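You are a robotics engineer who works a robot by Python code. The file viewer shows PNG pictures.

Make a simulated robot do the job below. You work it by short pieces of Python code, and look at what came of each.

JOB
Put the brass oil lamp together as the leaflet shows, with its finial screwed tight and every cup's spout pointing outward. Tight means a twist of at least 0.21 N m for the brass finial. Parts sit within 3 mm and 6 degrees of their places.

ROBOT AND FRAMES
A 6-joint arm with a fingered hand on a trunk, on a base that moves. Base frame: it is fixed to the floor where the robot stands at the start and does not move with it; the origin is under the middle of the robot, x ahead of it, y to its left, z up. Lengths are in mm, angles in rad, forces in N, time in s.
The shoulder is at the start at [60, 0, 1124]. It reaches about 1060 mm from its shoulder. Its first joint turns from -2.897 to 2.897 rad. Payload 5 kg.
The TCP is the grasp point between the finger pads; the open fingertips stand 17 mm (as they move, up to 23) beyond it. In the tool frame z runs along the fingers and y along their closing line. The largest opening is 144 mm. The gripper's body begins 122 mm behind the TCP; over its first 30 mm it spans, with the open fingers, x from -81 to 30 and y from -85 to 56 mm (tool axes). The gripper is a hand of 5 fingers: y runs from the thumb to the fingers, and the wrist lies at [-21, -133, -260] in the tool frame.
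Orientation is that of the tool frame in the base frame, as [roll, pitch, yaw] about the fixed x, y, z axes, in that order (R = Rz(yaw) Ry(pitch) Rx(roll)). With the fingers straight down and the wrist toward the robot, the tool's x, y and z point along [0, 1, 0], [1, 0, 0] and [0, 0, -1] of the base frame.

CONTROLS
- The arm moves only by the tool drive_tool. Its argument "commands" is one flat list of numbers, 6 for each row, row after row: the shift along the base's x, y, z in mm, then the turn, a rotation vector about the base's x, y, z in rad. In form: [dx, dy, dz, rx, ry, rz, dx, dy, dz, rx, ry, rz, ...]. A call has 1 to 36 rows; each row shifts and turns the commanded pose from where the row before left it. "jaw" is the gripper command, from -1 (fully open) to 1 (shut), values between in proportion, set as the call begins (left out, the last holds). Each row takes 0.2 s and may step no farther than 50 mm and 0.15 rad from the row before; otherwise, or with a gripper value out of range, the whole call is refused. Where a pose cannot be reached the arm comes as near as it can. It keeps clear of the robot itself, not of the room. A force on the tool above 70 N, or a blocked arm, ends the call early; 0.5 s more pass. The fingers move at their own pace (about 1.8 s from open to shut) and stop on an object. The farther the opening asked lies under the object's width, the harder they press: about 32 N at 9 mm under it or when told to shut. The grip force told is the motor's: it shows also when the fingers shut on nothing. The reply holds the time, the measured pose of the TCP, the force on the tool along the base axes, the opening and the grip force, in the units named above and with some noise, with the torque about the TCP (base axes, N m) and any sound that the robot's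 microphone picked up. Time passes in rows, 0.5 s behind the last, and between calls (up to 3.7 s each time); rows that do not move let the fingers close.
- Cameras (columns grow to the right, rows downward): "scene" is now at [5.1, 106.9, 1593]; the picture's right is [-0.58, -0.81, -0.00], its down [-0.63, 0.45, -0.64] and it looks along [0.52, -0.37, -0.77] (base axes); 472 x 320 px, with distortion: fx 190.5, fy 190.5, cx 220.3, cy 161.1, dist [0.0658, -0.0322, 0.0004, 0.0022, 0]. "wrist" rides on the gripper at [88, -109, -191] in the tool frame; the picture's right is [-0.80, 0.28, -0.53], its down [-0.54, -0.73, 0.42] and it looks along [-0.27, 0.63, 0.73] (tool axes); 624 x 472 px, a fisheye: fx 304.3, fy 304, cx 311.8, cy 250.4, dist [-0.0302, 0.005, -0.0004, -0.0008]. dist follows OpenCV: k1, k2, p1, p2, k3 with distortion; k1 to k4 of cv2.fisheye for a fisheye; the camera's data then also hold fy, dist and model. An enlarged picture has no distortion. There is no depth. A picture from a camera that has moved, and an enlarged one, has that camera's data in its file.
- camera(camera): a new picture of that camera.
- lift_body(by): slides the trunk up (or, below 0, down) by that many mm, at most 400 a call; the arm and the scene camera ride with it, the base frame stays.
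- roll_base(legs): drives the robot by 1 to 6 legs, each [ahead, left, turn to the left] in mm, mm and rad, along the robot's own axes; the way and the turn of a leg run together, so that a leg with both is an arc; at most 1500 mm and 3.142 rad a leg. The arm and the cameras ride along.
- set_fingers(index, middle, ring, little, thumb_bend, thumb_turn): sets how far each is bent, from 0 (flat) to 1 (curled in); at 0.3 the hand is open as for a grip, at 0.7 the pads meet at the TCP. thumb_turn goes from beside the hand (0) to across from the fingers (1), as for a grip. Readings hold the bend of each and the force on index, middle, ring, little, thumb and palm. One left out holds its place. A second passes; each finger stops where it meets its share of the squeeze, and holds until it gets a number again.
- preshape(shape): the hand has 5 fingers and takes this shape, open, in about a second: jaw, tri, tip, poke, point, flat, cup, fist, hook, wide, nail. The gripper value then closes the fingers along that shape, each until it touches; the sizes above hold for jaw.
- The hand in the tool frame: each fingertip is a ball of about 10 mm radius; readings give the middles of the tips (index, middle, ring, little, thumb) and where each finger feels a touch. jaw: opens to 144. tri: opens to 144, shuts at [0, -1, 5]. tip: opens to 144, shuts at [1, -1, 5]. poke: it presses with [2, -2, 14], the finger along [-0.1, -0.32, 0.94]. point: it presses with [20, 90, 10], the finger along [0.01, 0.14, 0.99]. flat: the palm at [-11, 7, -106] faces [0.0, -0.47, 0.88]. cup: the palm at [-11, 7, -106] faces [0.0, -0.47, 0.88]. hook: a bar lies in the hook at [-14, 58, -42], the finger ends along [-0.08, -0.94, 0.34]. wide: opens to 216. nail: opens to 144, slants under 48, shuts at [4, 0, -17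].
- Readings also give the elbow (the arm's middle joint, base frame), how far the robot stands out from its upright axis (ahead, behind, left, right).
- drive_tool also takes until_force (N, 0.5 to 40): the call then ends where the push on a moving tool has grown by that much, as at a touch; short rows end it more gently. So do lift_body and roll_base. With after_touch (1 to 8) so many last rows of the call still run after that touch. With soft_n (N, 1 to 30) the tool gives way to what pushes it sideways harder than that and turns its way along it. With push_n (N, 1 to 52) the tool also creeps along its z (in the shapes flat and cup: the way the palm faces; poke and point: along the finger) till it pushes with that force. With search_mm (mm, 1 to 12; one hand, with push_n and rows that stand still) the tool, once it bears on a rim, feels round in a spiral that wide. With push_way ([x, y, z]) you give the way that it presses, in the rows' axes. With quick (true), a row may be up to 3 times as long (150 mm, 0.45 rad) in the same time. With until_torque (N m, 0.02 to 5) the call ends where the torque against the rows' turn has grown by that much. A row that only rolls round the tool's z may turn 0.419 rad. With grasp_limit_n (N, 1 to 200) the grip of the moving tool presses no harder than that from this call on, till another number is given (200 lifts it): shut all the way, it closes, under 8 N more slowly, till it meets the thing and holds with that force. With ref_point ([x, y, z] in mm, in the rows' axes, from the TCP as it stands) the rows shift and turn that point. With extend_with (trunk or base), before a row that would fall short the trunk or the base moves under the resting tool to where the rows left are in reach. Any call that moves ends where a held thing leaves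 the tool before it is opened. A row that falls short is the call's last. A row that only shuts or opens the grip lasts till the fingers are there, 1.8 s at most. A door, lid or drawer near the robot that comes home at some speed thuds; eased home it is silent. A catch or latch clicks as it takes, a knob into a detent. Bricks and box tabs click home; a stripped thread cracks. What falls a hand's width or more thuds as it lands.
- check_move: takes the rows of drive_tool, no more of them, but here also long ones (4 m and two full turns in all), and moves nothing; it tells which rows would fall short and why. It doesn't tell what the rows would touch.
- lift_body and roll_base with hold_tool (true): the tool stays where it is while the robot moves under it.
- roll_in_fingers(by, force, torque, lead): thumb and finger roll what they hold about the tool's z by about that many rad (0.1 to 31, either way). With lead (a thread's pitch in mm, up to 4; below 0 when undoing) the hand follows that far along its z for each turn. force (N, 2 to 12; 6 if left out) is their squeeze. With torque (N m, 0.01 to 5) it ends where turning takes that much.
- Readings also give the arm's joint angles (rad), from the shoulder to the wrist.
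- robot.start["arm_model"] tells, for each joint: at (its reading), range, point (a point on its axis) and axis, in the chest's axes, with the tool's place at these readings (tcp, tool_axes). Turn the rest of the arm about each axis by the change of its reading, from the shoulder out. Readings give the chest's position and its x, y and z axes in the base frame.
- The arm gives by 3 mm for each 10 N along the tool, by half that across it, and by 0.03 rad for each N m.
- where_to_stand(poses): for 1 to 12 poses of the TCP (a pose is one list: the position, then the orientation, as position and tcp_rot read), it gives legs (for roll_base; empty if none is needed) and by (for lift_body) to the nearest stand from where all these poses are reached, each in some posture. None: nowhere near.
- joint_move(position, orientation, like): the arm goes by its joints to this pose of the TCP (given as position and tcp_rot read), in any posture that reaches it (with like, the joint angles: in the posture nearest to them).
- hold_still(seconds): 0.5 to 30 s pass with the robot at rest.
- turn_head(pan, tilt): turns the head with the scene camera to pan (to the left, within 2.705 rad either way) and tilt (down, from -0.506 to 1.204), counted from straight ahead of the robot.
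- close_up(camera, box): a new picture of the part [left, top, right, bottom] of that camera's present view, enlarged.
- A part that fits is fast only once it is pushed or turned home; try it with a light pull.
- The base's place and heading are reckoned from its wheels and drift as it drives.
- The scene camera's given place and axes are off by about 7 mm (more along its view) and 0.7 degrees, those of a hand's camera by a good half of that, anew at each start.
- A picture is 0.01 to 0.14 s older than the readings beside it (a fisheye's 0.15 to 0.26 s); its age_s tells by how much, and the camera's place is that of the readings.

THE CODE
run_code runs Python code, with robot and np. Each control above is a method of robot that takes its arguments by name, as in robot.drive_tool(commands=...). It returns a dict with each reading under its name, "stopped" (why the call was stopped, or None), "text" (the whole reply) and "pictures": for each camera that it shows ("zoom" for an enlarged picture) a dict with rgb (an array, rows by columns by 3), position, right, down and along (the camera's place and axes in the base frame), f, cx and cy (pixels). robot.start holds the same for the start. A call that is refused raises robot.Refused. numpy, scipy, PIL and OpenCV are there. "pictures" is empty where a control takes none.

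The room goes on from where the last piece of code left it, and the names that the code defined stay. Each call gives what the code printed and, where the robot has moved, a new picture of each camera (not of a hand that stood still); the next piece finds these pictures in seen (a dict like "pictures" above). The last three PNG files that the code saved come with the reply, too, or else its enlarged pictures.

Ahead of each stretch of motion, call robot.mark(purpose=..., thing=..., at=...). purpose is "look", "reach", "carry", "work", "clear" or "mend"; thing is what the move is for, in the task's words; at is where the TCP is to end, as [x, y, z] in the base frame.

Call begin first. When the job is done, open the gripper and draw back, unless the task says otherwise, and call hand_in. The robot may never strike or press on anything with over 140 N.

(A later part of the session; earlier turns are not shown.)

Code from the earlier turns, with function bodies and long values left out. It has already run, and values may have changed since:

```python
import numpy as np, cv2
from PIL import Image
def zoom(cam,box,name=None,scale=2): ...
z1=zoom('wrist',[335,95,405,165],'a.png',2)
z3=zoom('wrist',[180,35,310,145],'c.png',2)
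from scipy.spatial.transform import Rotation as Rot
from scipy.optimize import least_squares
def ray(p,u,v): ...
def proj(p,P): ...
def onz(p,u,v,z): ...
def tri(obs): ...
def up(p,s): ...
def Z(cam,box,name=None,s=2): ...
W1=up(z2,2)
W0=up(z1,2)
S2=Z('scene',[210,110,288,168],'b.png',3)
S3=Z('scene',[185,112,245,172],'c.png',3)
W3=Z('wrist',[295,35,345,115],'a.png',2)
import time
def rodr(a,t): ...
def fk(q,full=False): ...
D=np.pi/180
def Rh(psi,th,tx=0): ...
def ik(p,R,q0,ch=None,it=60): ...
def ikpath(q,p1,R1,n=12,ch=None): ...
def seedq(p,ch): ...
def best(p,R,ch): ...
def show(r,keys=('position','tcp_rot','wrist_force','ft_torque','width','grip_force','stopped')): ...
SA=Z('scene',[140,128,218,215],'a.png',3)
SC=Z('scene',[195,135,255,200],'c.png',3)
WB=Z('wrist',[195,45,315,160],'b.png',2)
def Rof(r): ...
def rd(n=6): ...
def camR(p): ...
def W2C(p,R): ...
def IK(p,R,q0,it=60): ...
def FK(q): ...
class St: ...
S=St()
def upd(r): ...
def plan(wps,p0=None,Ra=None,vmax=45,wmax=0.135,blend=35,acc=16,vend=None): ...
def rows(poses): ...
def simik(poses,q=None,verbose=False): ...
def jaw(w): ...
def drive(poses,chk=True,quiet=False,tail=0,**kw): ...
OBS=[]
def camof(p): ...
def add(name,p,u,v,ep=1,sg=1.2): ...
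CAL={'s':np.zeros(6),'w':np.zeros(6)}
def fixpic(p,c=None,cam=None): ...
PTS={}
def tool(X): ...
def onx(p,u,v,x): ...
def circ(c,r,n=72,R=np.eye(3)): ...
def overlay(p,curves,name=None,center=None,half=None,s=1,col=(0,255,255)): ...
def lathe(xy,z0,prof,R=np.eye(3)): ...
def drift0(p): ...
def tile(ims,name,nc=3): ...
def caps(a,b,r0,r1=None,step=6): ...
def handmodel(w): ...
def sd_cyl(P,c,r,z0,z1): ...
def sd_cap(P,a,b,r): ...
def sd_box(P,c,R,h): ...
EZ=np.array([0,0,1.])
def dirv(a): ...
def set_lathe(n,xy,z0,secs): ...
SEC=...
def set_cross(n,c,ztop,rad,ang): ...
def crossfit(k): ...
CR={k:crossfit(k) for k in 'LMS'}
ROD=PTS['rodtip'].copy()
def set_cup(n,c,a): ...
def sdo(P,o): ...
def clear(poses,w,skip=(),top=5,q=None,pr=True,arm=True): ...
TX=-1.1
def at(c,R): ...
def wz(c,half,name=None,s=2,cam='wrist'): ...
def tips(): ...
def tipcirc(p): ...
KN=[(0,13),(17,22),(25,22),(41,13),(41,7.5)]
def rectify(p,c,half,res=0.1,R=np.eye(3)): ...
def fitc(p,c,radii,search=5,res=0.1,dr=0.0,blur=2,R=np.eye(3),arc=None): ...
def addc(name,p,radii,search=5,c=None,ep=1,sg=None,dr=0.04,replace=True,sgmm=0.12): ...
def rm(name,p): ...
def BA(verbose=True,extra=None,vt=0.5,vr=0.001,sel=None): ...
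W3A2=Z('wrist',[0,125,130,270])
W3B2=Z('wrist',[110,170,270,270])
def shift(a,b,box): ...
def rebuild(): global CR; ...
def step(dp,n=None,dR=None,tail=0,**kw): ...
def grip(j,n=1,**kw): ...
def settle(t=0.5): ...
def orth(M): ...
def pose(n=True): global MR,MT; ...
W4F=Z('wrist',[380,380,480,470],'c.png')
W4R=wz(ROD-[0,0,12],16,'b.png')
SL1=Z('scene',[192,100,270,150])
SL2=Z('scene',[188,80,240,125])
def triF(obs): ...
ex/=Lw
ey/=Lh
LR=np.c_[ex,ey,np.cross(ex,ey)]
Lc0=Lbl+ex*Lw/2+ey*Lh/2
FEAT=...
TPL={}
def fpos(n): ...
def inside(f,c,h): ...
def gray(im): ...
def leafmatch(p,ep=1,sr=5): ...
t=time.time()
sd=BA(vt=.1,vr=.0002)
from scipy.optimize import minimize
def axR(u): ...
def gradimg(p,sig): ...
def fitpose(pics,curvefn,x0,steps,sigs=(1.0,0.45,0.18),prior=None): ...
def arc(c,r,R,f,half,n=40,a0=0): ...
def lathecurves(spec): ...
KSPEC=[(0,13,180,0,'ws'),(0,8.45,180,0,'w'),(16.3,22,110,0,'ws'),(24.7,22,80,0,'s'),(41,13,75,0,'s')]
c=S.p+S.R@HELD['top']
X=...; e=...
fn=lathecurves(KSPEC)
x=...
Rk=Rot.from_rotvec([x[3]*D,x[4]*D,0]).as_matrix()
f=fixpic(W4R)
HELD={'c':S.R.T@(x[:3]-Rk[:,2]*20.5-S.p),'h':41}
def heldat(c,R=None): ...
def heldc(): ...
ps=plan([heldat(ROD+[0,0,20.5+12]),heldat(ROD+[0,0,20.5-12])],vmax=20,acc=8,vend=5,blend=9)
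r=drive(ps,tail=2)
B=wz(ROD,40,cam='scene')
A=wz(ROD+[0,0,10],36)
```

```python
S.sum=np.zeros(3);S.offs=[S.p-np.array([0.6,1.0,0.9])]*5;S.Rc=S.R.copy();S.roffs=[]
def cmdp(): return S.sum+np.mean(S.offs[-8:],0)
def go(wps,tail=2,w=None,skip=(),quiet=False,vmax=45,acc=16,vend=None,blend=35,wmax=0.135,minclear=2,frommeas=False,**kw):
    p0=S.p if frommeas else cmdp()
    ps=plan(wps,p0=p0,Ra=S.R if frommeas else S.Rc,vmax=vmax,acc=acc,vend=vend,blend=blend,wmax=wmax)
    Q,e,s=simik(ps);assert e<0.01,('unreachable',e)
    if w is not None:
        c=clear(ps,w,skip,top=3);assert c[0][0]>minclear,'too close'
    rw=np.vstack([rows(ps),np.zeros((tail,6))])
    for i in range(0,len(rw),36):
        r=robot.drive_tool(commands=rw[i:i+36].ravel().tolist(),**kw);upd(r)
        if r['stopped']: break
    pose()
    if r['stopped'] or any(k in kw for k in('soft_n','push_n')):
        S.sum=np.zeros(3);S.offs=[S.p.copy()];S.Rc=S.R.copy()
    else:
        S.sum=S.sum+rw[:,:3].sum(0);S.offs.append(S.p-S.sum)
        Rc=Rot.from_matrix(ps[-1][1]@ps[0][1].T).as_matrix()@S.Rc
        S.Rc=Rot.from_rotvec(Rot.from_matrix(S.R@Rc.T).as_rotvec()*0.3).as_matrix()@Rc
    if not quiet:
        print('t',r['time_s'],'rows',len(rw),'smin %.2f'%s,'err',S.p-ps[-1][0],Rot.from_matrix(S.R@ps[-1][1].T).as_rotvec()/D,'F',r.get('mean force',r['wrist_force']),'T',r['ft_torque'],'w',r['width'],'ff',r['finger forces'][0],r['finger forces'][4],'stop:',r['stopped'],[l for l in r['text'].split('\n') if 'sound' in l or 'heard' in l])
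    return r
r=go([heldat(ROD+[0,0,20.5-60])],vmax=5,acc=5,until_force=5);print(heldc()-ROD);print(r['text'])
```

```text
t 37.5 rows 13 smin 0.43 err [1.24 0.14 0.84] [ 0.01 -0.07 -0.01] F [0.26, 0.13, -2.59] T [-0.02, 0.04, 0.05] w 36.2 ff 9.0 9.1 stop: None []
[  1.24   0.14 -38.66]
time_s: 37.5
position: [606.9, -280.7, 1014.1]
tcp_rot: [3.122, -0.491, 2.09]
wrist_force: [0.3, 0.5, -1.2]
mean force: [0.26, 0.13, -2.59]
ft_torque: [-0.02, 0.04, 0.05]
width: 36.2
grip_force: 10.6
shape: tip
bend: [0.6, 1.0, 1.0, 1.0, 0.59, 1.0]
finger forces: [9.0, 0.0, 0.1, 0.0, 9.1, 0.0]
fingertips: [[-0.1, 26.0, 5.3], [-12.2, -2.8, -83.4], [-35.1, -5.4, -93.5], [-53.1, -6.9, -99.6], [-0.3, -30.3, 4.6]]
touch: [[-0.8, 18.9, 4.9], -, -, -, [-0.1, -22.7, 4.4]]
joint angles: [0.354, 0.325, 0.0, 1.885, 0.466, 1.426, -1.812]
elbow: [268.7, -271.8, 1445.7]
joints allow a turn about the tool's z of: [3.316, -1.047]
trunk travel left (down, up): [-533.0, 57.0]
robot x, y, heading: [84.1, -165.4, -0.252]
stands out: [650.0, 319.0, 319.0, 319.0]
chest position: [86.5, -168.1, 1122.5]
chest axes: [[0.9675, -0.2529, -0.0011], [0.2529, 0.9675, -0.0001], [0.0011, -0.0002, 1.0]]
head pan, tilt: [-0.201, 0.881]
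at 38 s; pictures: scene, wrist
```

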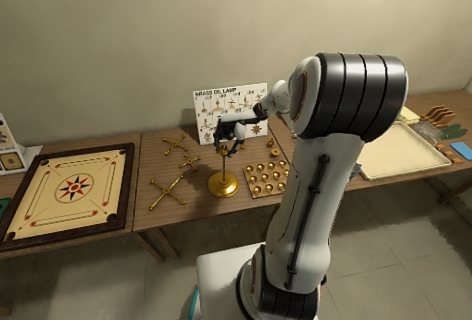

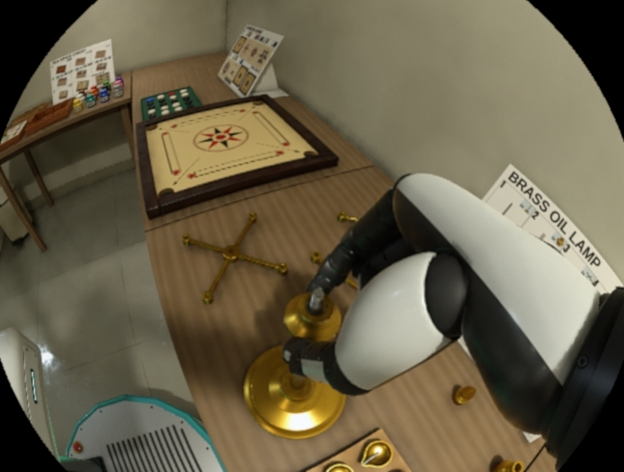

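```python
rebuild()
r=go([heldat(np.r_[ROD[:2],838])],vmax=22,acc=8,w=42,tail=0);print(heldc())
r=go([heldat(np.r_[ROD[:2],820])],vmax=2.5,acc=2.5,until_force=3,tail=0);print(heldc())
r=settle();pose();print(heldc(),r['mean force'] if 'mean force' in r else r['wrist_force'])
B=wz(heldc(),45,cam='scene');A=wz(heldc(),40)
tile([overlay(p,lathe(ROD,807.2,KN),center=heldc(),half=40,s=700) for p in(A,B)],'a.png',2)
```

```text
clear [(10.9, 'rod', 'curled', 11), (22.7, 'foot', 'ttip', 11), (64.8, 'table', 'ttip', 11)]
t 40.4 rows 11 smin 0.39 err [ 1.14 -0.4   0.51] [-0.22 -0.34  0.03] F [-1.5, 0.2, -2.2] T [0.03, -0.02, -0.05] w 36.2 ff 9.3 9.3 stop: None []
[ 608.14 -284.67  838.52]
t 42.6 rows 8 smin 0.39 err [ 1.05 -0.06  2.76] [ 0.05  0.05 -0.02] F [-1.0, -0.4, -0.3] T [-0.03, -0.01, -0.03] w 36.2 ff 9.1 9.7 stop: stopped in row 8: the force on the tool changed by as much as was asked; the commanded pose now lies on the row's line, as far along as the tool got []
[ 608.05 -284.32  822.76]
[ 607.98 -284.24  822.75] [0.32, -0.64, -0.52]
at 43 s; pictures: scene, wrist, a.png
```

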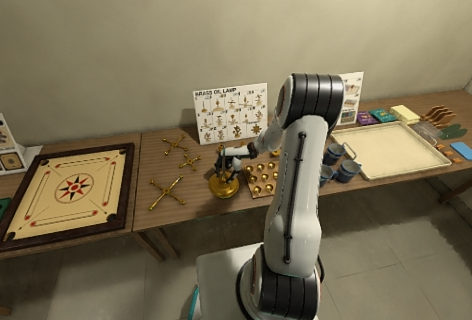

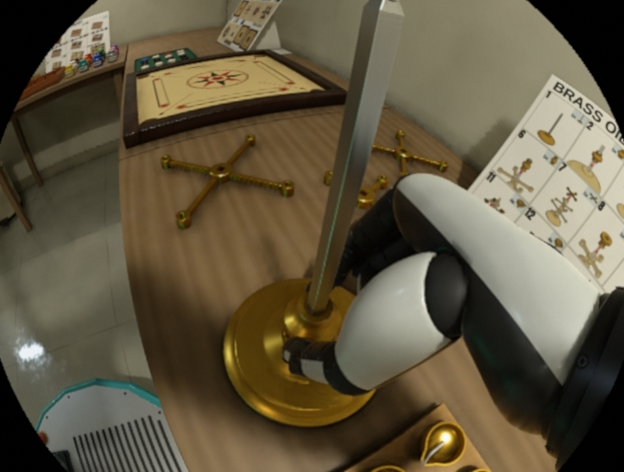

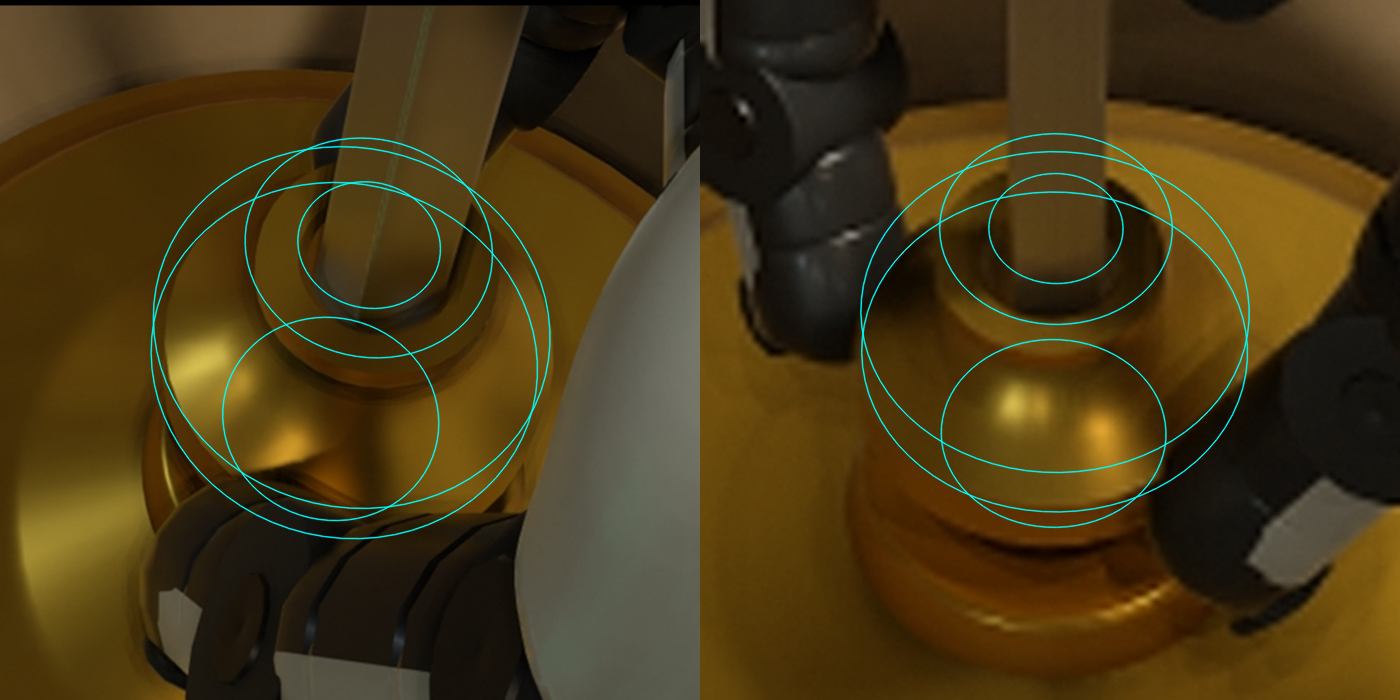

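```python
DBG=[]
W5L=Z('wrist',[150,125,305,235]);W5F=Z('wrist',[490,80,624,280]);W5R=Z('wrist',[330,0,430,100],'b.png');W5M=Z('wrist',[355,120,460,185])
for n in['L1','L2','L3','L4']: print(n,addc(n,W5L,[9.5,3.9],3.5,sgmm=.2))
print(leafmatch(W5F))
tile(DBG,'a.png',4)
sd=BA(vt=.1,vr=.0002)
for n in ['rodtip','L1','vaseL','fin','knop']: print(n,PTS[n],sd[n])
W5Q=Z('wrist',[280,130,400,320],'c.png')
```

```text
L1 (array([636.88,  75.38, 778.81]), np.float64(0.97))
L2 (array([779.72,  37.59, 778.71]), np.float64(0.95))
L3 (array([ 742.04, -105.97,  778.72]), np.float64(1.0))
L4 (array([599.3 , -68.09, 778.8 ]), np.float64(1.0075))
['f1', 'f2', 'f6', 'f7', 'f8', 'fBr']
scene [4.41 0.26 0.85] [-0.26 -0.42  0.07] sd [0.9  1.27 0.98] [0.04 0.06 0.04]
wrist [-1.25 -4.79 -1.82] [-0.34 -0.08 -0.25] sd [0.5  0.96 1.06] [0.03 0.03 0.04]
drift [-0.3  1.9] -0.20707122797625582 rms 0.8535754827133578 cost 144.80035281647082
 outlier L1 w 1 166.62826622690022 419.87332136246465 [3.99 0.2 ]
 outlier L4 w 1 363.50817570624645 1002.3575764313532 [5.67 1.07]
 outlier L1 w 1 194.1111076718396 480.8733110144076 [-4.79 -0.14]
 outlier L2 w 1 856.4653275258479 367.81073191476105 [-4.4  0.2]
 outlier L3 w 1 1132.478444740787 730.7460849208444 [-5.06 -0.62]
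 outlier L4 w 1 369.76323362548294 926.8947778851909 [-2.63 -1.36]
  view [   5.1  106.9 1593. ] 28 world dt [0.03 0.03 0.03] dr [ 0.   -0.01  0.01]
  view [-176.1 -361.1 1267.6] 38 world dt [-0.03 -0.03 -0.19] dr [-0.    0.04 -0.  ]
  view [ 138.6  -39.5 1593.1] 31 world dt [-0.03  0.   -0.03] dr [0.   0.01 0.  ]
  view [-177.6 -474.  1266.8] 32 world dt [0.02 0.02 0.17] dr [ 0.   -0.04  0.01]
  view [ 574.3 -528.8  998.1] 21 world dt [-0.02 -0.01  0.03] dr [ 0.01 -0.   -0.01]
  view [ 142.2  -40.1 1593. ] 1 world dt [ 0.04 -0.01  0.03] dr [-0.   -0.01  0.  ]
  view [ 542.2 -388.7 1300.6] 8 world dt [ 0.23 -0.23 -0.04] dr [-0.04 -0.03 -0.03]
  view [ 142.3  -39.  1592.9] 12 world dt [-0.03 -0.03 -0.03] dr [-0.    0.01 -0.01]
  view [ 515.9 -347.4 1030.9] 10 world dt [-0.21  0.25  0.03] dr [0.02 0.02 0.03]
rodtip [ 608.12 -282.58 1052.79] [0.38 0.41 1.36]
L1 [636.94  80.56 776.83] [0.5  0.61 1.43]
vaseL [ 811.37 -369.77  818.95] [0.49 0.52 1.43]
fin [ 789.74 -496.11  816.98] [0.57 0.52 1.48]
knop [ 687.58 -555.39  802.5 ] [0.47 0.45 1.47]
at 43 s; pictures: b.png, a.png, c.png
```

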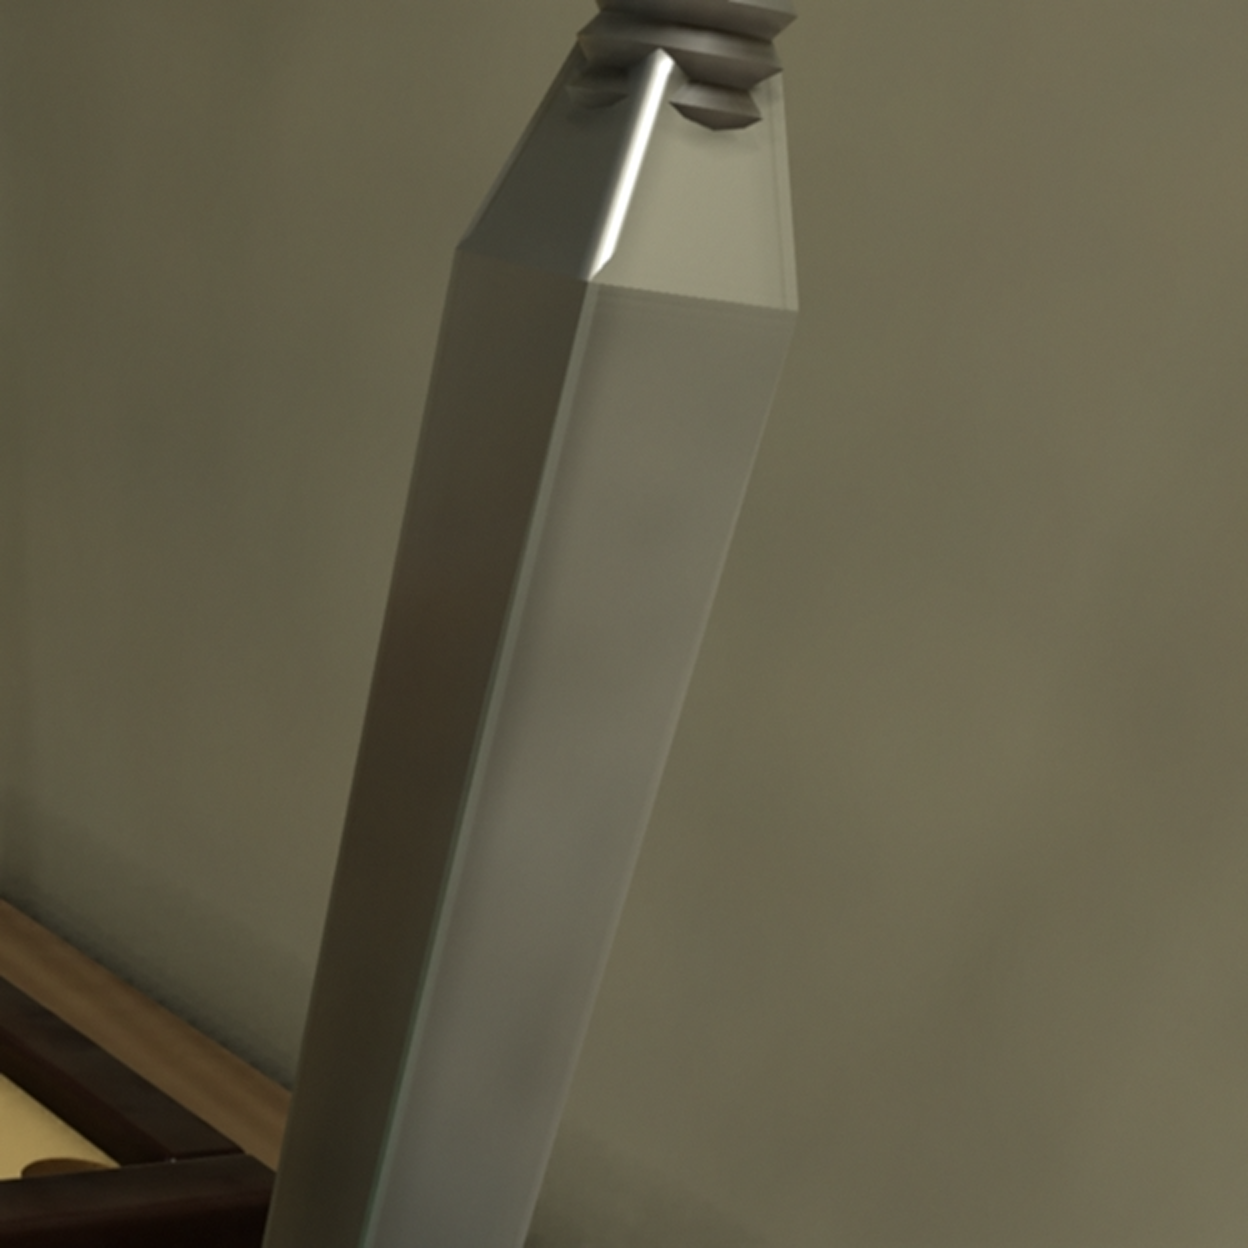

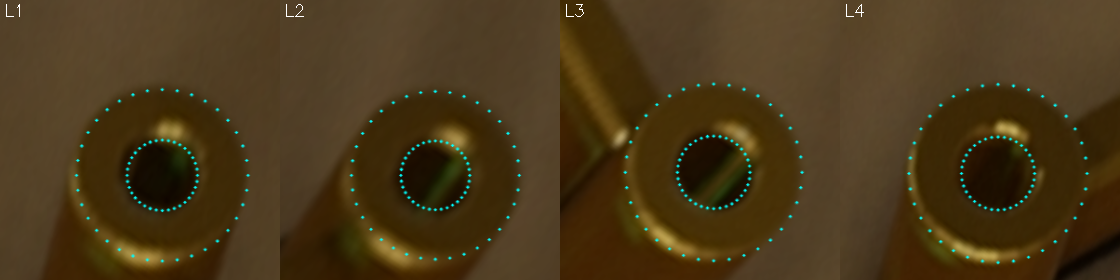

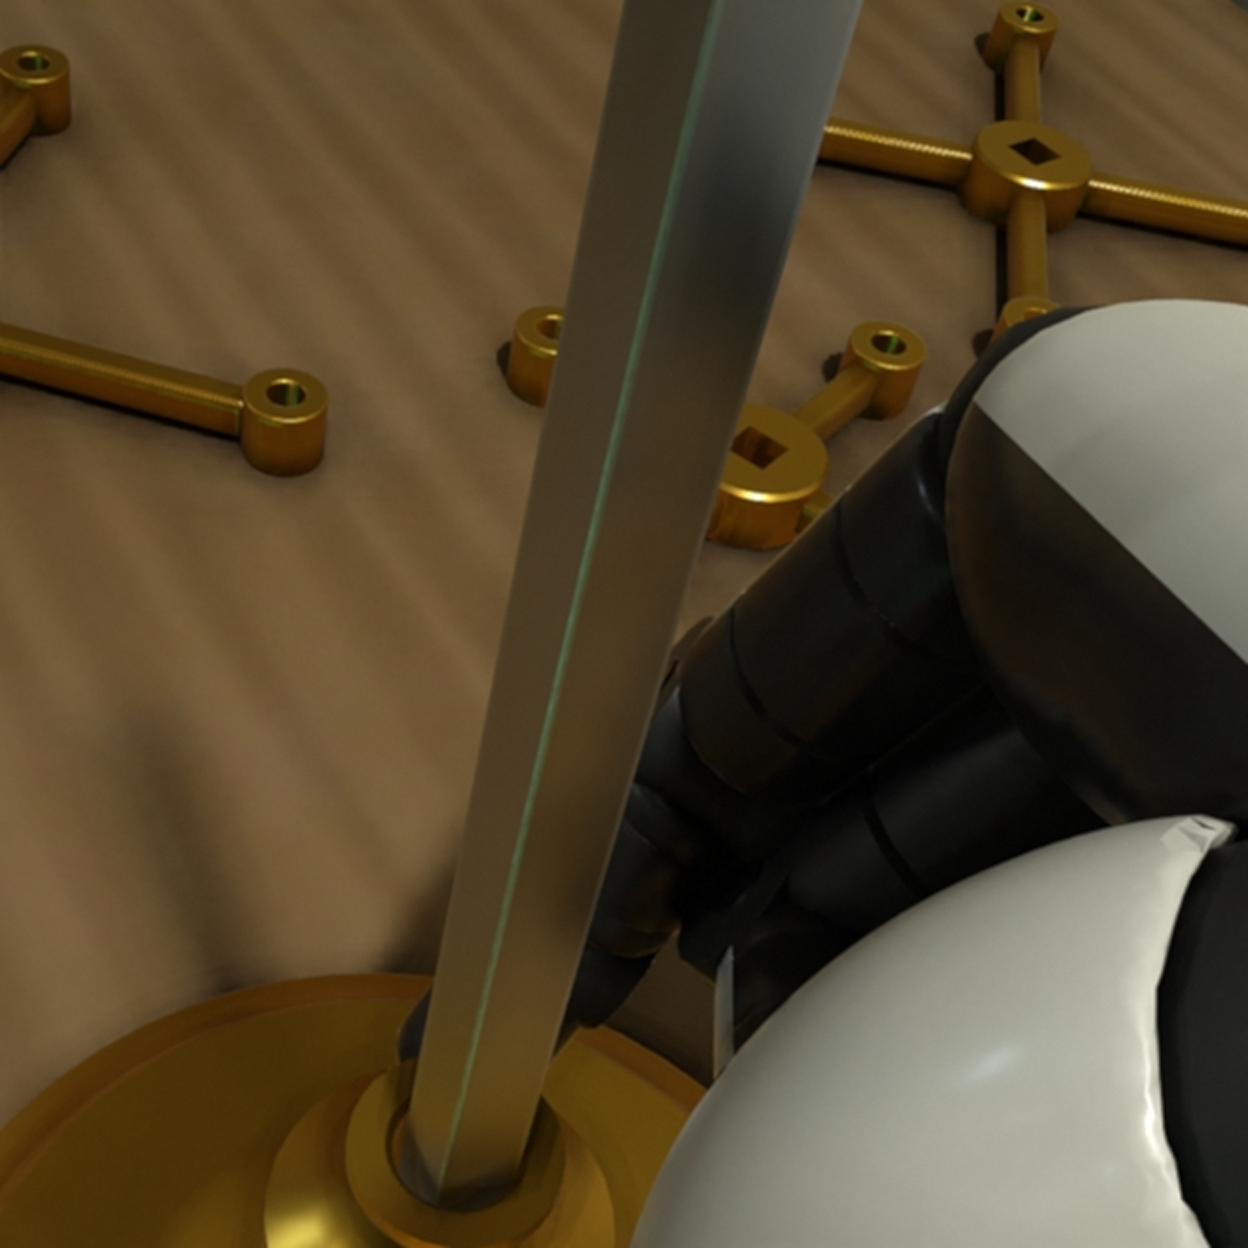

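```python
DBG=[]
for n in['M1','M2','M3']: print(n,addc(n,W5M,[9.5,3.9],5,sgmm=.2))
print(addc('S2',W5Q,[9.5,3.9],5,sgmm=.2))
for n in['L1','L2','L3','L4']: print(n,addc(n,W5L,[9.5,3.9],6,sgmm=.2))
tile(DBG,'a.png',4)
for vt,vr in[(.5,.001),(1.5,.001),(.3,.003)]:
    sd=BA(vt=vt,vr=vr)
    for n in ['rodtip','L1']: print(n,PTS[n],sd[n])
```

```text
M1 (array([931.93, -70.92, 776.79]), np.float64(1.03))
M2 (array([1049.67,  -98.14,  776.8 ]), np.float64(0.9824999999999999))
M3 (array([1029.3 , -212.18,  776.74]), np.float64(0.99))
(array([ 874.58, -173.86,  776.8 ]), np.float64(0.995))
L1 (array([638.05,  79.21, 776.83]), np.float64(0.98))
L2 (array([781.47,  41.4 , 776.8 ]), np.float64(1.0025))
L3 (array([ 744.13, -102.31,  776.81]), np.float64(1.0075))
L4 (array([600.47, -64.58, 776.79]), np.float64(1.0125))
scene [3.52 0.78 2.74] [-0.25 -0.37  0.08] sd [1.31 1.87 1.58] [0.06 0.09 0.08]
wrist [-1.63 -4.1  -0.48] [-0.32 -0.06 -0.23] sd [0.9  1.56 1.83] [0.05 0.07 0.07]
drift [-0.8   1.49] -0.22343988511735935 rms 1.7744218523153077 cost 110.1632124699698
 outlier M1 w 1 24.299715088710855 559.573441748249 [31.91  5.33]
  view [   5.1  106.9 1593. ] 28 world dt [-0.12  0.12  0.1 ] dr [-0.   -0.01 -0.02]
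  view [-176.1 -361.1 1267.6] 38 world dt [ 0.12 -0.14 -0.61] dr [-0.01  0.05  0.  ]
  view [ 138.6  -39.5 1593.1] 31 world dt [-0.04 -0.05 -0.09] dr [0.   0.01 0.01]
  view [-177.6 -474.  1266.8] 32 world dt [-0.23  0.23  0.23] dr [ 0.   -0.05  0.03]
  view [ 574.3 -528.8  998.1] 21 world dt [ 0.01 -0.2   0.16] dr [ 0.07 -0.01 -0.01]
  view [ 142.2  -40.1 1593. ] 1 world dt [0.05 0.01 0.03] dr [-0.   -0.01  0.01]
  view [ 542.2 -388.7 1300.6] 8 world dt [ 0.71 -0.11 -0.14] dr [-0.11 -0.04 -0.04]
  view [ 142.3  -39.  1592.9] 12 world dt [ 0.11 -0.09 -0.06] dr [ 0.    0.01 -0.  ]
  view [ 515.9 -347.4 1030.9] 14 world dt [-0.61  0.23  0.37] dr [0.03 0.02 0.02]
rodtip [ 608.79 -282.56 1051.44] [0.86 0.83 2.25]
L1 [637.38  79.99 775.93] [1.08 1.06 2.44]
scene [3.11 0.7  2.62] [-0.24 -0.28  0.17] sd [1.94 2.3  2.37] [0.07 0.11 0.09]
wrist [-1.43 -3.27 -1.31] [-0.35 -0.01 -0.14] sd [1.62 2.04 2.34] [0.06 0.08 0.09]
drift [-0.7   0.74] -0.20733910991586 rms 1.7734246434658887 cost 103.88301354706938
 outlier M1 w 1 24.299715088710855 559.573441748249 [32.02  5.08]
  view [   5.1  106.9 1593. ] 28 world dt [-0.16  0.06  0.16] dr [-0.01 -0.02 -0.01]
  view [-176.1 -361.1 1267.6] 38 world dt [ 0.22 -0.13 -1.52] dr [-0.01  0.03  0.01]
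  view [ 138.6  -39.5 1593.1] 31 world dt [-0.42 -0.01 -0.14] dr [0.   0.   0.02]
  view [-177.6 -474.  1266.8] 32 world dt [-0.57  0.98 -0.01] dr [ 0.   -0.04  0.02]
  view [ 574.3 -528.8  998.1] 21 world dt [ 0.06 -1.    0.51] dr [ 0.06 -0.01 -0.  ]
  view [ 142.2  -40.1 1593. ] 1 world dt [ 0.1  -0.01  0.08] dr [-0. -0.  0.]
  view [ 542.2 -388.7 1300.6] 8 world dt [ 1.22 -0.2   0.37] dr [-0.09 -0.   -0.02]
  view [ 142.3  -39.  1592.9] 12 world dt [ 0.38 -0.28 -0.23] dr [ 0.01  0.02 -0.01]
  view [ 515.9 -347.4 1030.9] 14 world dt [-0.84  0.59  0.79] dr [ 0.03 -0.    0.01]
rodtip [ 608.59 -283.42 1051.53] [1.83 1.58 2.66]
L1 [637.35  79.16 776.41] [1.94 1.88 3.  ]
scene [3.88 1.56 3.54] [-0.22 -0.43  0.06] sd [1.28 2.07 1.67] [0.1  0.13 0.13]
wrist [-2.27 -4.15  0.72] [-0.26 -0.08 -0.25] sd [0.86 1.63 2.  ] [0.09 0.1  0.11]
drift [-0.87  1.5 ] -0.27900460881392786 rms 1.7836188566820137 cost 106.8657453710006
 outlier M1 w 1 24.299715088710855 559.573441748249 [32.04  5.6 ]
  view [   5.1  106.9 1593. ] 28 world dt [-0.03  0.04  0.04] dr [ 0.02 -0.01 -0.05]
  view [-176.1 -361.1 1267.6] 38 world dt [ 0.04 -0.05 -0.21] dr [-0.02  0.08 -0.05]
  view [ 138.6  -39.5 1593.1] 31 world dt [ 0.   -0.04 -0.03] dr [0.02 0.02 0.04]
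  view [-177.6 -474.  1266.8] 32 world dt [-0.13  0.08  0.08] dr [ 0.01 -0.05  0.04]
  view [ 574.3 -528.8  998.1] 21 world dt [ 0.06 -0.07  0.04] dr [0.13 0.02 0.04]
  view [ 142.2  -40.1 1593. ] 1 world dt [0. 0. 0.] dr [ 0.02 -0.02  0.02]
  view [ 542.2 -388.7 1300.6] 8 world dt [ 0.29  0.04 -0.19] dr [-0.17 -0.1  -0.02]
  view [ 142.3  -39.  1592.9] 12 world dt [ 0.03 -0.01 -0.02] dr [0.01 0.02 0.03]
  view [ 515.9 -347.4 1030.9] 14 world dt [-0.26  0.    0.28] dr [0.02 0.01 0.05]
rodtip [ 608.82 -281.7  1050.97] [0.74 0.88 2.49]
L1 [637.65  80.72 775.41] [1.16 1.05 2.69]
at 43 s; pictures: a.png
```

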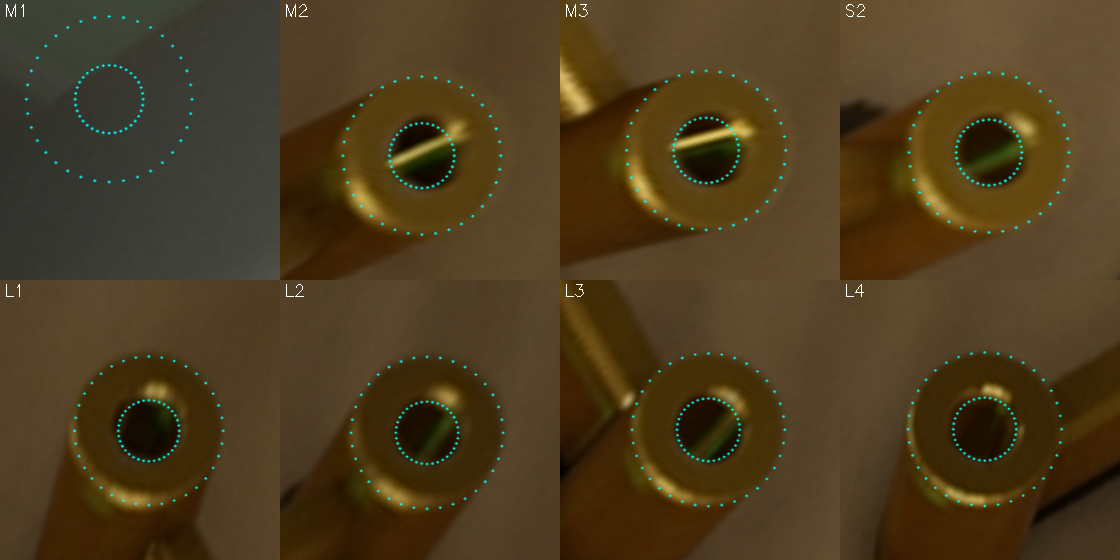

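```python
rm('M1',W5M)
def ex_(P,cs,cw): return np.array([(cw[0]+262*cw[4]+2.6)/0.7])
sd=BA(verbose=False,vt=.5,vr=.001,extra=ex_);print(CAL['w'][:3],CAL['w'][3:]/D)
f4=fixpic(W4R);f5=fixpic(W5R)
def sq(x): return np.array([np.r_[x[:2],x[2]]+x[4]/2**.5*dirv(x[3]+a) for a in(135,225,315)])
def rs(x,which): 
    e=[]
    if 4 in which: e+=list((proj(f4,sq(x))-[(485,688),(527,831),(687,785)]).ravel()/3)
    if 5 in which: e+=list((proj(f5,sq(x))-[(456,248),(591,281),(798,311)]).ravel()/2)
    return np.r_[e,(x[4]-10)/.15,(x[2]-1030)/3]
for wh in([4],[5],[4,5]):
    so=least_squares(rs,[608,-283,1030,-23,10],args=(wh,));print(wh,so.x,so.fun)
for n in['rodtip','L1','vaseL']: print(n,PTS[n])
for k in 'LMS': print(k,crossfit(k))
X,d,k=fitc(A,np.r_[ROD[:2],842],[13],4,arc=(120,330));print(X)
```

```text
[-2.18 -3.84 -0.16] [-0.29 -0.06 -0.26]
[4] [ 607.7  -281.1  1028.89  -22.79    9.92] [ 0.31 -0.53 -0.37  1.03  0.07 -0.53 -0.51 -0.37]
[5] [ 609.44 -282.41 1029.79  -21.51   10.  ] [ 0.01  0.03 -0.06  0.27  0.06 -0.32 -0.   -0.07]
[4, 5] [ 608.22 -282.89 1029.87  -22.03    9.9 ] [ 8.09  2.79  8.31  4.3   8.57  2.01 -3.13 -1.22 -4.35 -1.19 -3.18 -1.53
 -0.66 -0.04]
rodtip [ 608.51 -282.14 1051.06]
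L1 [637.02  80.44 775.54]
vaseL [ 811.67 -369.35  817.59]
L (array([690.2 , -10.17, 775.5 ]), np.float64(104.97484891549846), np.float64(30.391018398943267))
M (array([ 982.12, -142.93,  775.47]), np.float64(82.00700458947165), np.float64(34.600529652968355))
S (array([ 816.2 , -177.51,  775.49]), np.float64(57.92186930794622), np.float64(5.296373590703063))
[ 607.44 -282.96  842.  ]
at 43 s; pictures: none, as the robot has not moved
```

```python
ZT=760.;PTS['rodtip'][:]=[608.3,-282.8,1051.3];RYAW=-21.7;rebuild()
set_lathe('s_knop',ROD,800,SEC['knop'])
PINCH=np.array([0.0,-1.5,4.8])
cL=CR['L'][0];RL=Rh(CR['L'][2]+45,28,TX);gL=np.r_[cL[:2],772.5]
S.sum=np.zeros(3);S.offs=[S.p-np.array([1.0,0,0.5])]*3
wps=[(S.p+[0,0,255]+12*dirv(-60),S.R),at(gL+[-10,-75,300],Rh(62,28,TX)),at(gL+[0,0,45],RL)]
ps=plan(wps,blend=70);simik(ps,verbose=True);clear(ps,54)
ps2=plan([at(gL,RL)],p0=ps[-1][0],Ra=RL);clear(ps2,54,q=simik(ps)[0][-1])
```

```text
rows 19 err 0.000 smin 0.320 q5 range 1.15 1.68 maxdq 0.1 qend [-0.26  1.    0.    1.3   0.39  1.48 -2.  ]
clear [(4.7, 's_knop', 'ttip', 0), (6.7, 'rod', 'ttip', 7), (11.9, 'foot', 'ttip', 0), (36.2, 'L', 'ttip', 19), (47.6, 'table', 'ttip', 19)]
clear [(2.6, 'table', 'ttip', 3), (9.0, 'L', 'ttip', 3), (64.9, 'rod', 'arm', 3), (79.5, 'S', 'curled', 3), (135.0, 'M', 'palm', 3)]
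at 43 s; pictures: none, as the robot has not moved
```

```python
robot.mark(purpose='clear',thing='wide brass spacer (step 2)',at=(S.p+[0,0,30]).tolist())
r=robot.drive_tool(commands=[0.]*6,jaw=jaw(56));upd(r);show(r)
robot.mark(purpose='reach',thing='large cross arm (step 3)',at=gL.tolist())
wps=[(S.p+[0,0,275]+12*dirv(-60),S.R),at(gL+[-10,-75,305],Rh(62,28,TX)),at(gL+[0,0,45],RL)]
r=go(wps,blend=60,w=56,vend=10,tail=3)
A=wz(np.r_[cL[:2],775],125);B=wz(np.r_[cL[:2],775],125,cam='scene')
Image.fromarray(A['rgb']).save('a.png');Image.fromarray(B['rgb']).save('b.png')
```

```text
{'position': [608.7, -280.5, 823.6], 'tcp_rot': [3.116, -0.487, 2.093], 'wrist_force': [0.7, 0.5, 0.6], 'ft_torque': [0.02, 0.04, -0.03], 'width': 55.9, 'grip_force': 0.0, 'stopped': None}
clear [(6.6, 's_knop', 'ttip', 1), (11.2, 'rod', 'curled', 0), (12.9, 'foot', 'ttip', 0)]
t 50.3 rows 24 smin 0.32 err [0.95 0.29 0.82] [-0.21 -0.25  0.  ] F [0.1, 0.23, -0.17] T [0.0, -0.02, 0.0] w 55.9 ff 0.1 0.1 stop: None []
at 50 s; pictures: scene, wrist, a.png, b.png
```

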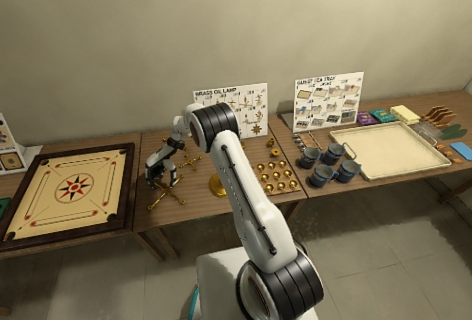

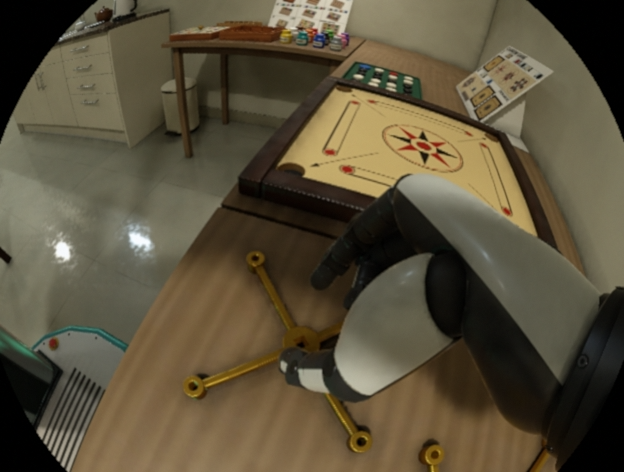

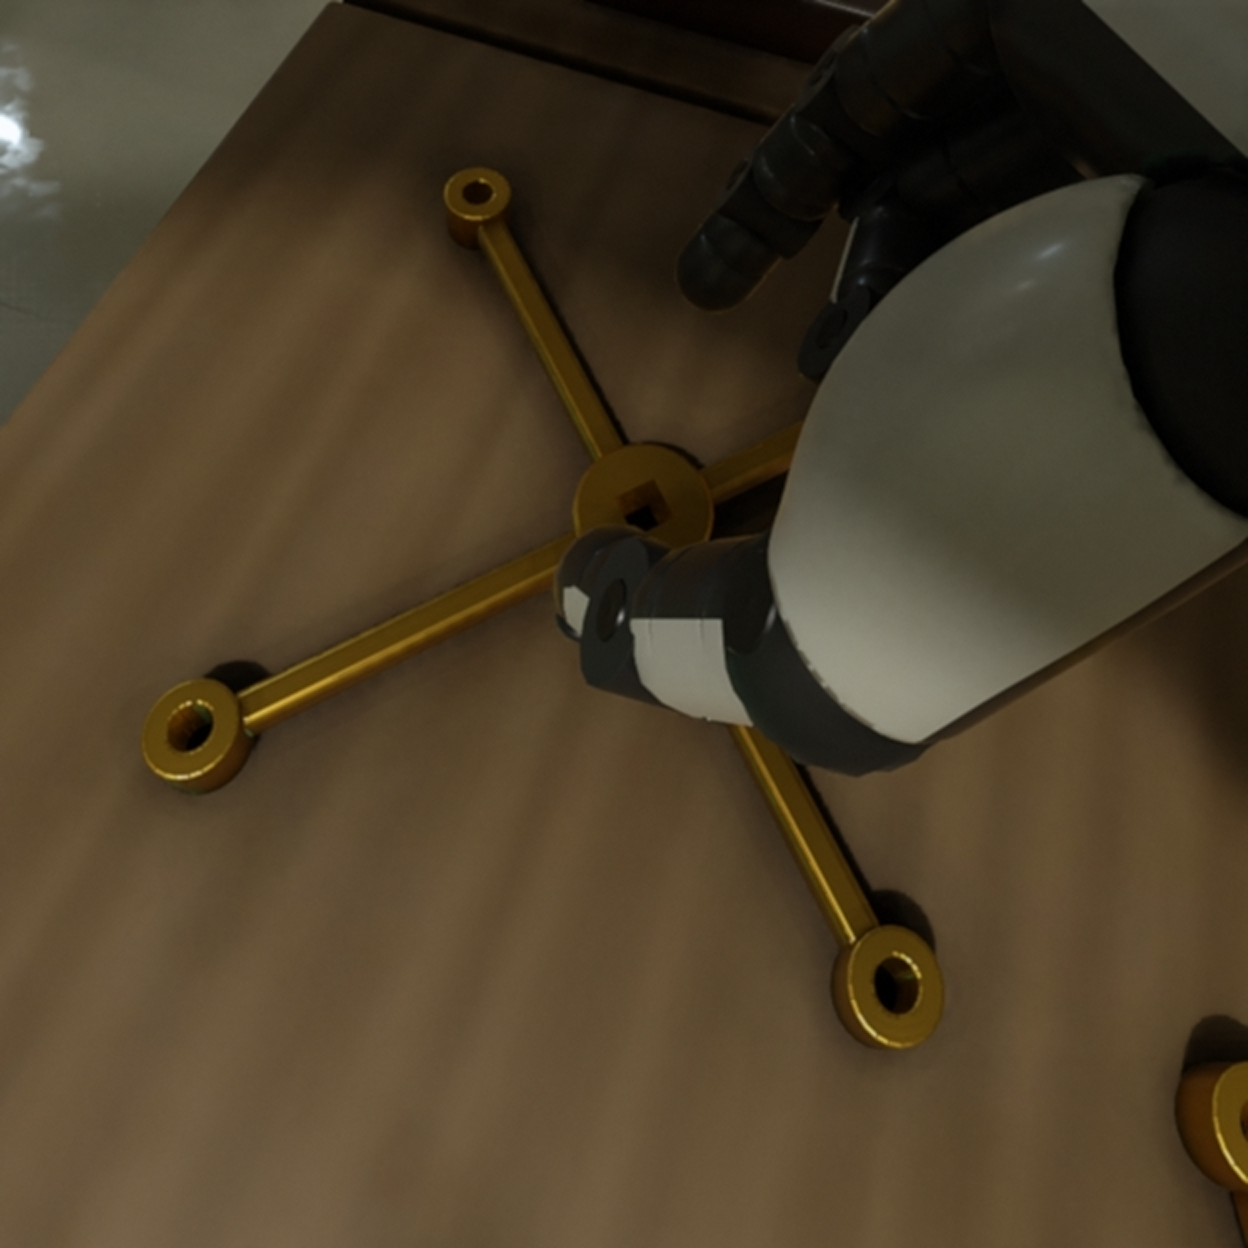

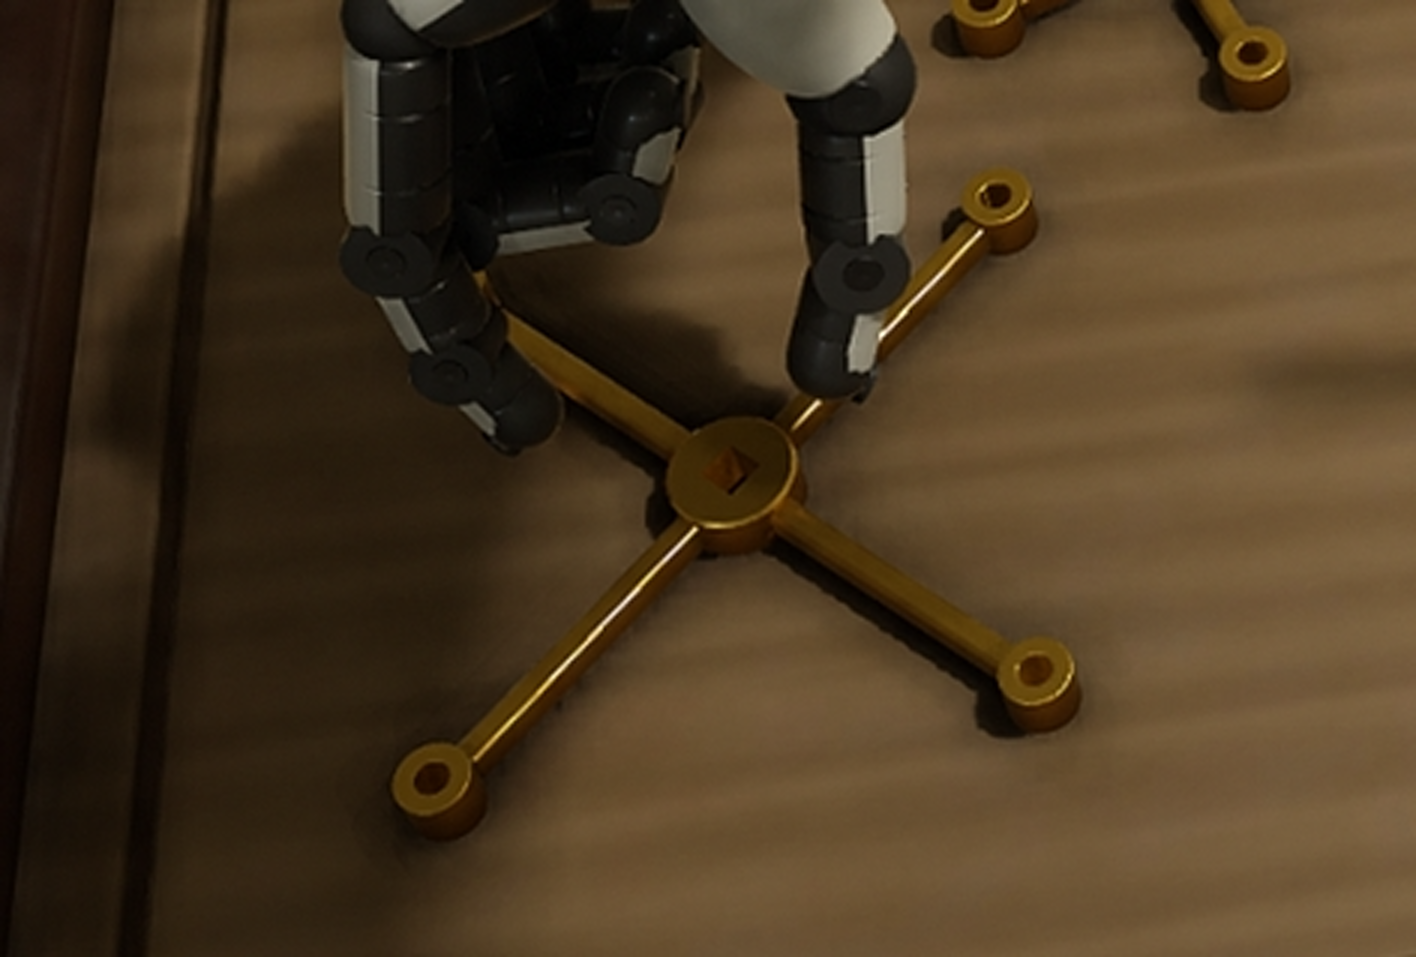

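```python
DBG=[]
for n in['L1','L3','L4']: print(n,PTS[n],addc(n,wz(PTS[n],16),[9.5,3.9],5,sgmm=.15),addc(n,B,[9.5,3.9],4,sgmm=.2))
print(addc('S1',wz(PTS['S1'],16),[9.5,3.9],5,sgmm=.15),PTS['S1'])
Ah=wz(np.r_[cL[:2],775.5],25);X,d,k=fitc(Ah,np.r_[cL[:2],775.5],[16],4,dr=.1,arc=(-30,170));DBG.append(d);print('hub',X,k*16)
tile(DBG,'a.png',4)
def ex_(P,cs,cw):
    e=[(cw[0]+262*cw[4]+2.6)/0.7]
    for k,rad in zip('LMS',(105,82,58)):
        Q=np.array([P[k+i] for i in '1234']);c=Q.mean(0);d=(Q-c)[:,0]+1j*(Q-c)[:,1];a=np.angle(np.sum(d**4))/4
        dd=d-rad*np.exp(1j*(a+np.pi/2*np.round((np.angle(d)-a)/(np.pi/2))));e+=list(dd.real/.15)+list(dd.imag/.15)
    return np.array(e)
sd=BA(vt=.5,vr=.001,extra=ex_);print(crossfit('L'),PTS['rodtip'],sd['L1'])
Image.fromarray(Ah['rgb']).save('b.png')
```

```text
L1 [637.02  80.44 775.54] (array([636.42,  79.13, 775.54]), np.float64(1.0325)) (array([637.54,  80.38, 775.54]), np.float64(1.0275))
L3 [ 743.3  -100.87  775.49] (array([ 742.32, -102.89,  775.49]), np.float64(1.015)) (array([ 743.66, -100.81,  775.49]), np.float64(1.0325))
L4 [599.79 -63.2  775.51] (array([598.94, -65.34, 775.51]), np.float64(0.99)) (array([600.06, -63.51, 775.51]), np.float64(1.0325))
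(array([ 810.65, -121.43,  775.45]), np.float64(1.0375)) [ 810.75 -119.57  775.45]
hub [689.31 -12.15 775.5 ] 16.900000000000002
scene [4.09 1.2  3.42] [-0.22 -0.4   0.05] sd [1.08 1.35 1.41] [0.06 0.07 0.07]
wrist [-1.59 -4.07  0.24] [-0.3  -0.05 -0.27] sd [0.48 1.13 1.49] [0.04 0.05 0.06]
drift [-0.97  1.79] -0.2224907268954026 rms 0.5664899484648802 cost 70.45380691105326
 outlier L4 w 1 363.50817570624645 1002.3575764313532 [0.04 2.65]
  view [   5.1  106.9 1593. ] 28 world dt [-0.12  0.12  0.07] dr [ 0.   -0.01 -0.01]
  view [-176.1 -361.1 1267.6] 38 world dt [ 0.13 -0.14 -0.66] dr [-0.01  0.05 -0.  ]
  view [ 138.6  -39.5 1593.1] 31 world dt [ 0.   -0.09 -0.12] dr [0.   0.01 0.01]
  view [-177.6 -474.  1266.8] 32 world dt [-0.06  0.21  0.2 ] dr [ 0.   -0.06  0.02]
  view [ 574.3 -528.8  998.1] 21 world dt [ 0.   -0.15  0.39] dr [ 0.07 -0.02 -0.01]
  view [ 142.2  -40.1 1593. ] 1 world dt [0.07 0.01 0.04] dr [-0.   -0.02  0.01]
  view [ 542.2 -388.7 1300.6] 8 world dt [ 0.47 -0.42  0.02] dr [-0.13 -0.03 -0.03]
  view [ 142.3  -39.  1592.9] 12 world dt [ 0.12 -0.07 -0.02] dr [ 0.    0.01 -0.  ]
  view [ 515.9 -347.4 1030.9] 13 world dt [-0.86 -0.13  0.39] dr [0.03 0.   0.02]
  view [ 675.8 -119.9 1030.8] 4 world dt [ 0.31  0.65 -0.33] dr [ 0.01 -0.01  0.  ]
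  view [ 143.4  -37.5 1592.7] 3 world dt [-0.07  0.01  0.01] dr [ 0.    0.01 -0.01]
(array([690.56, -11.08, 775.72]), np.float64(104.97646983522912), np.float64(30.378103381080777)) [ 608.95 -282.76 1051.2 ] [0.59 0.59 1.85]
at 50 s; pictures: a.png, b.png
```

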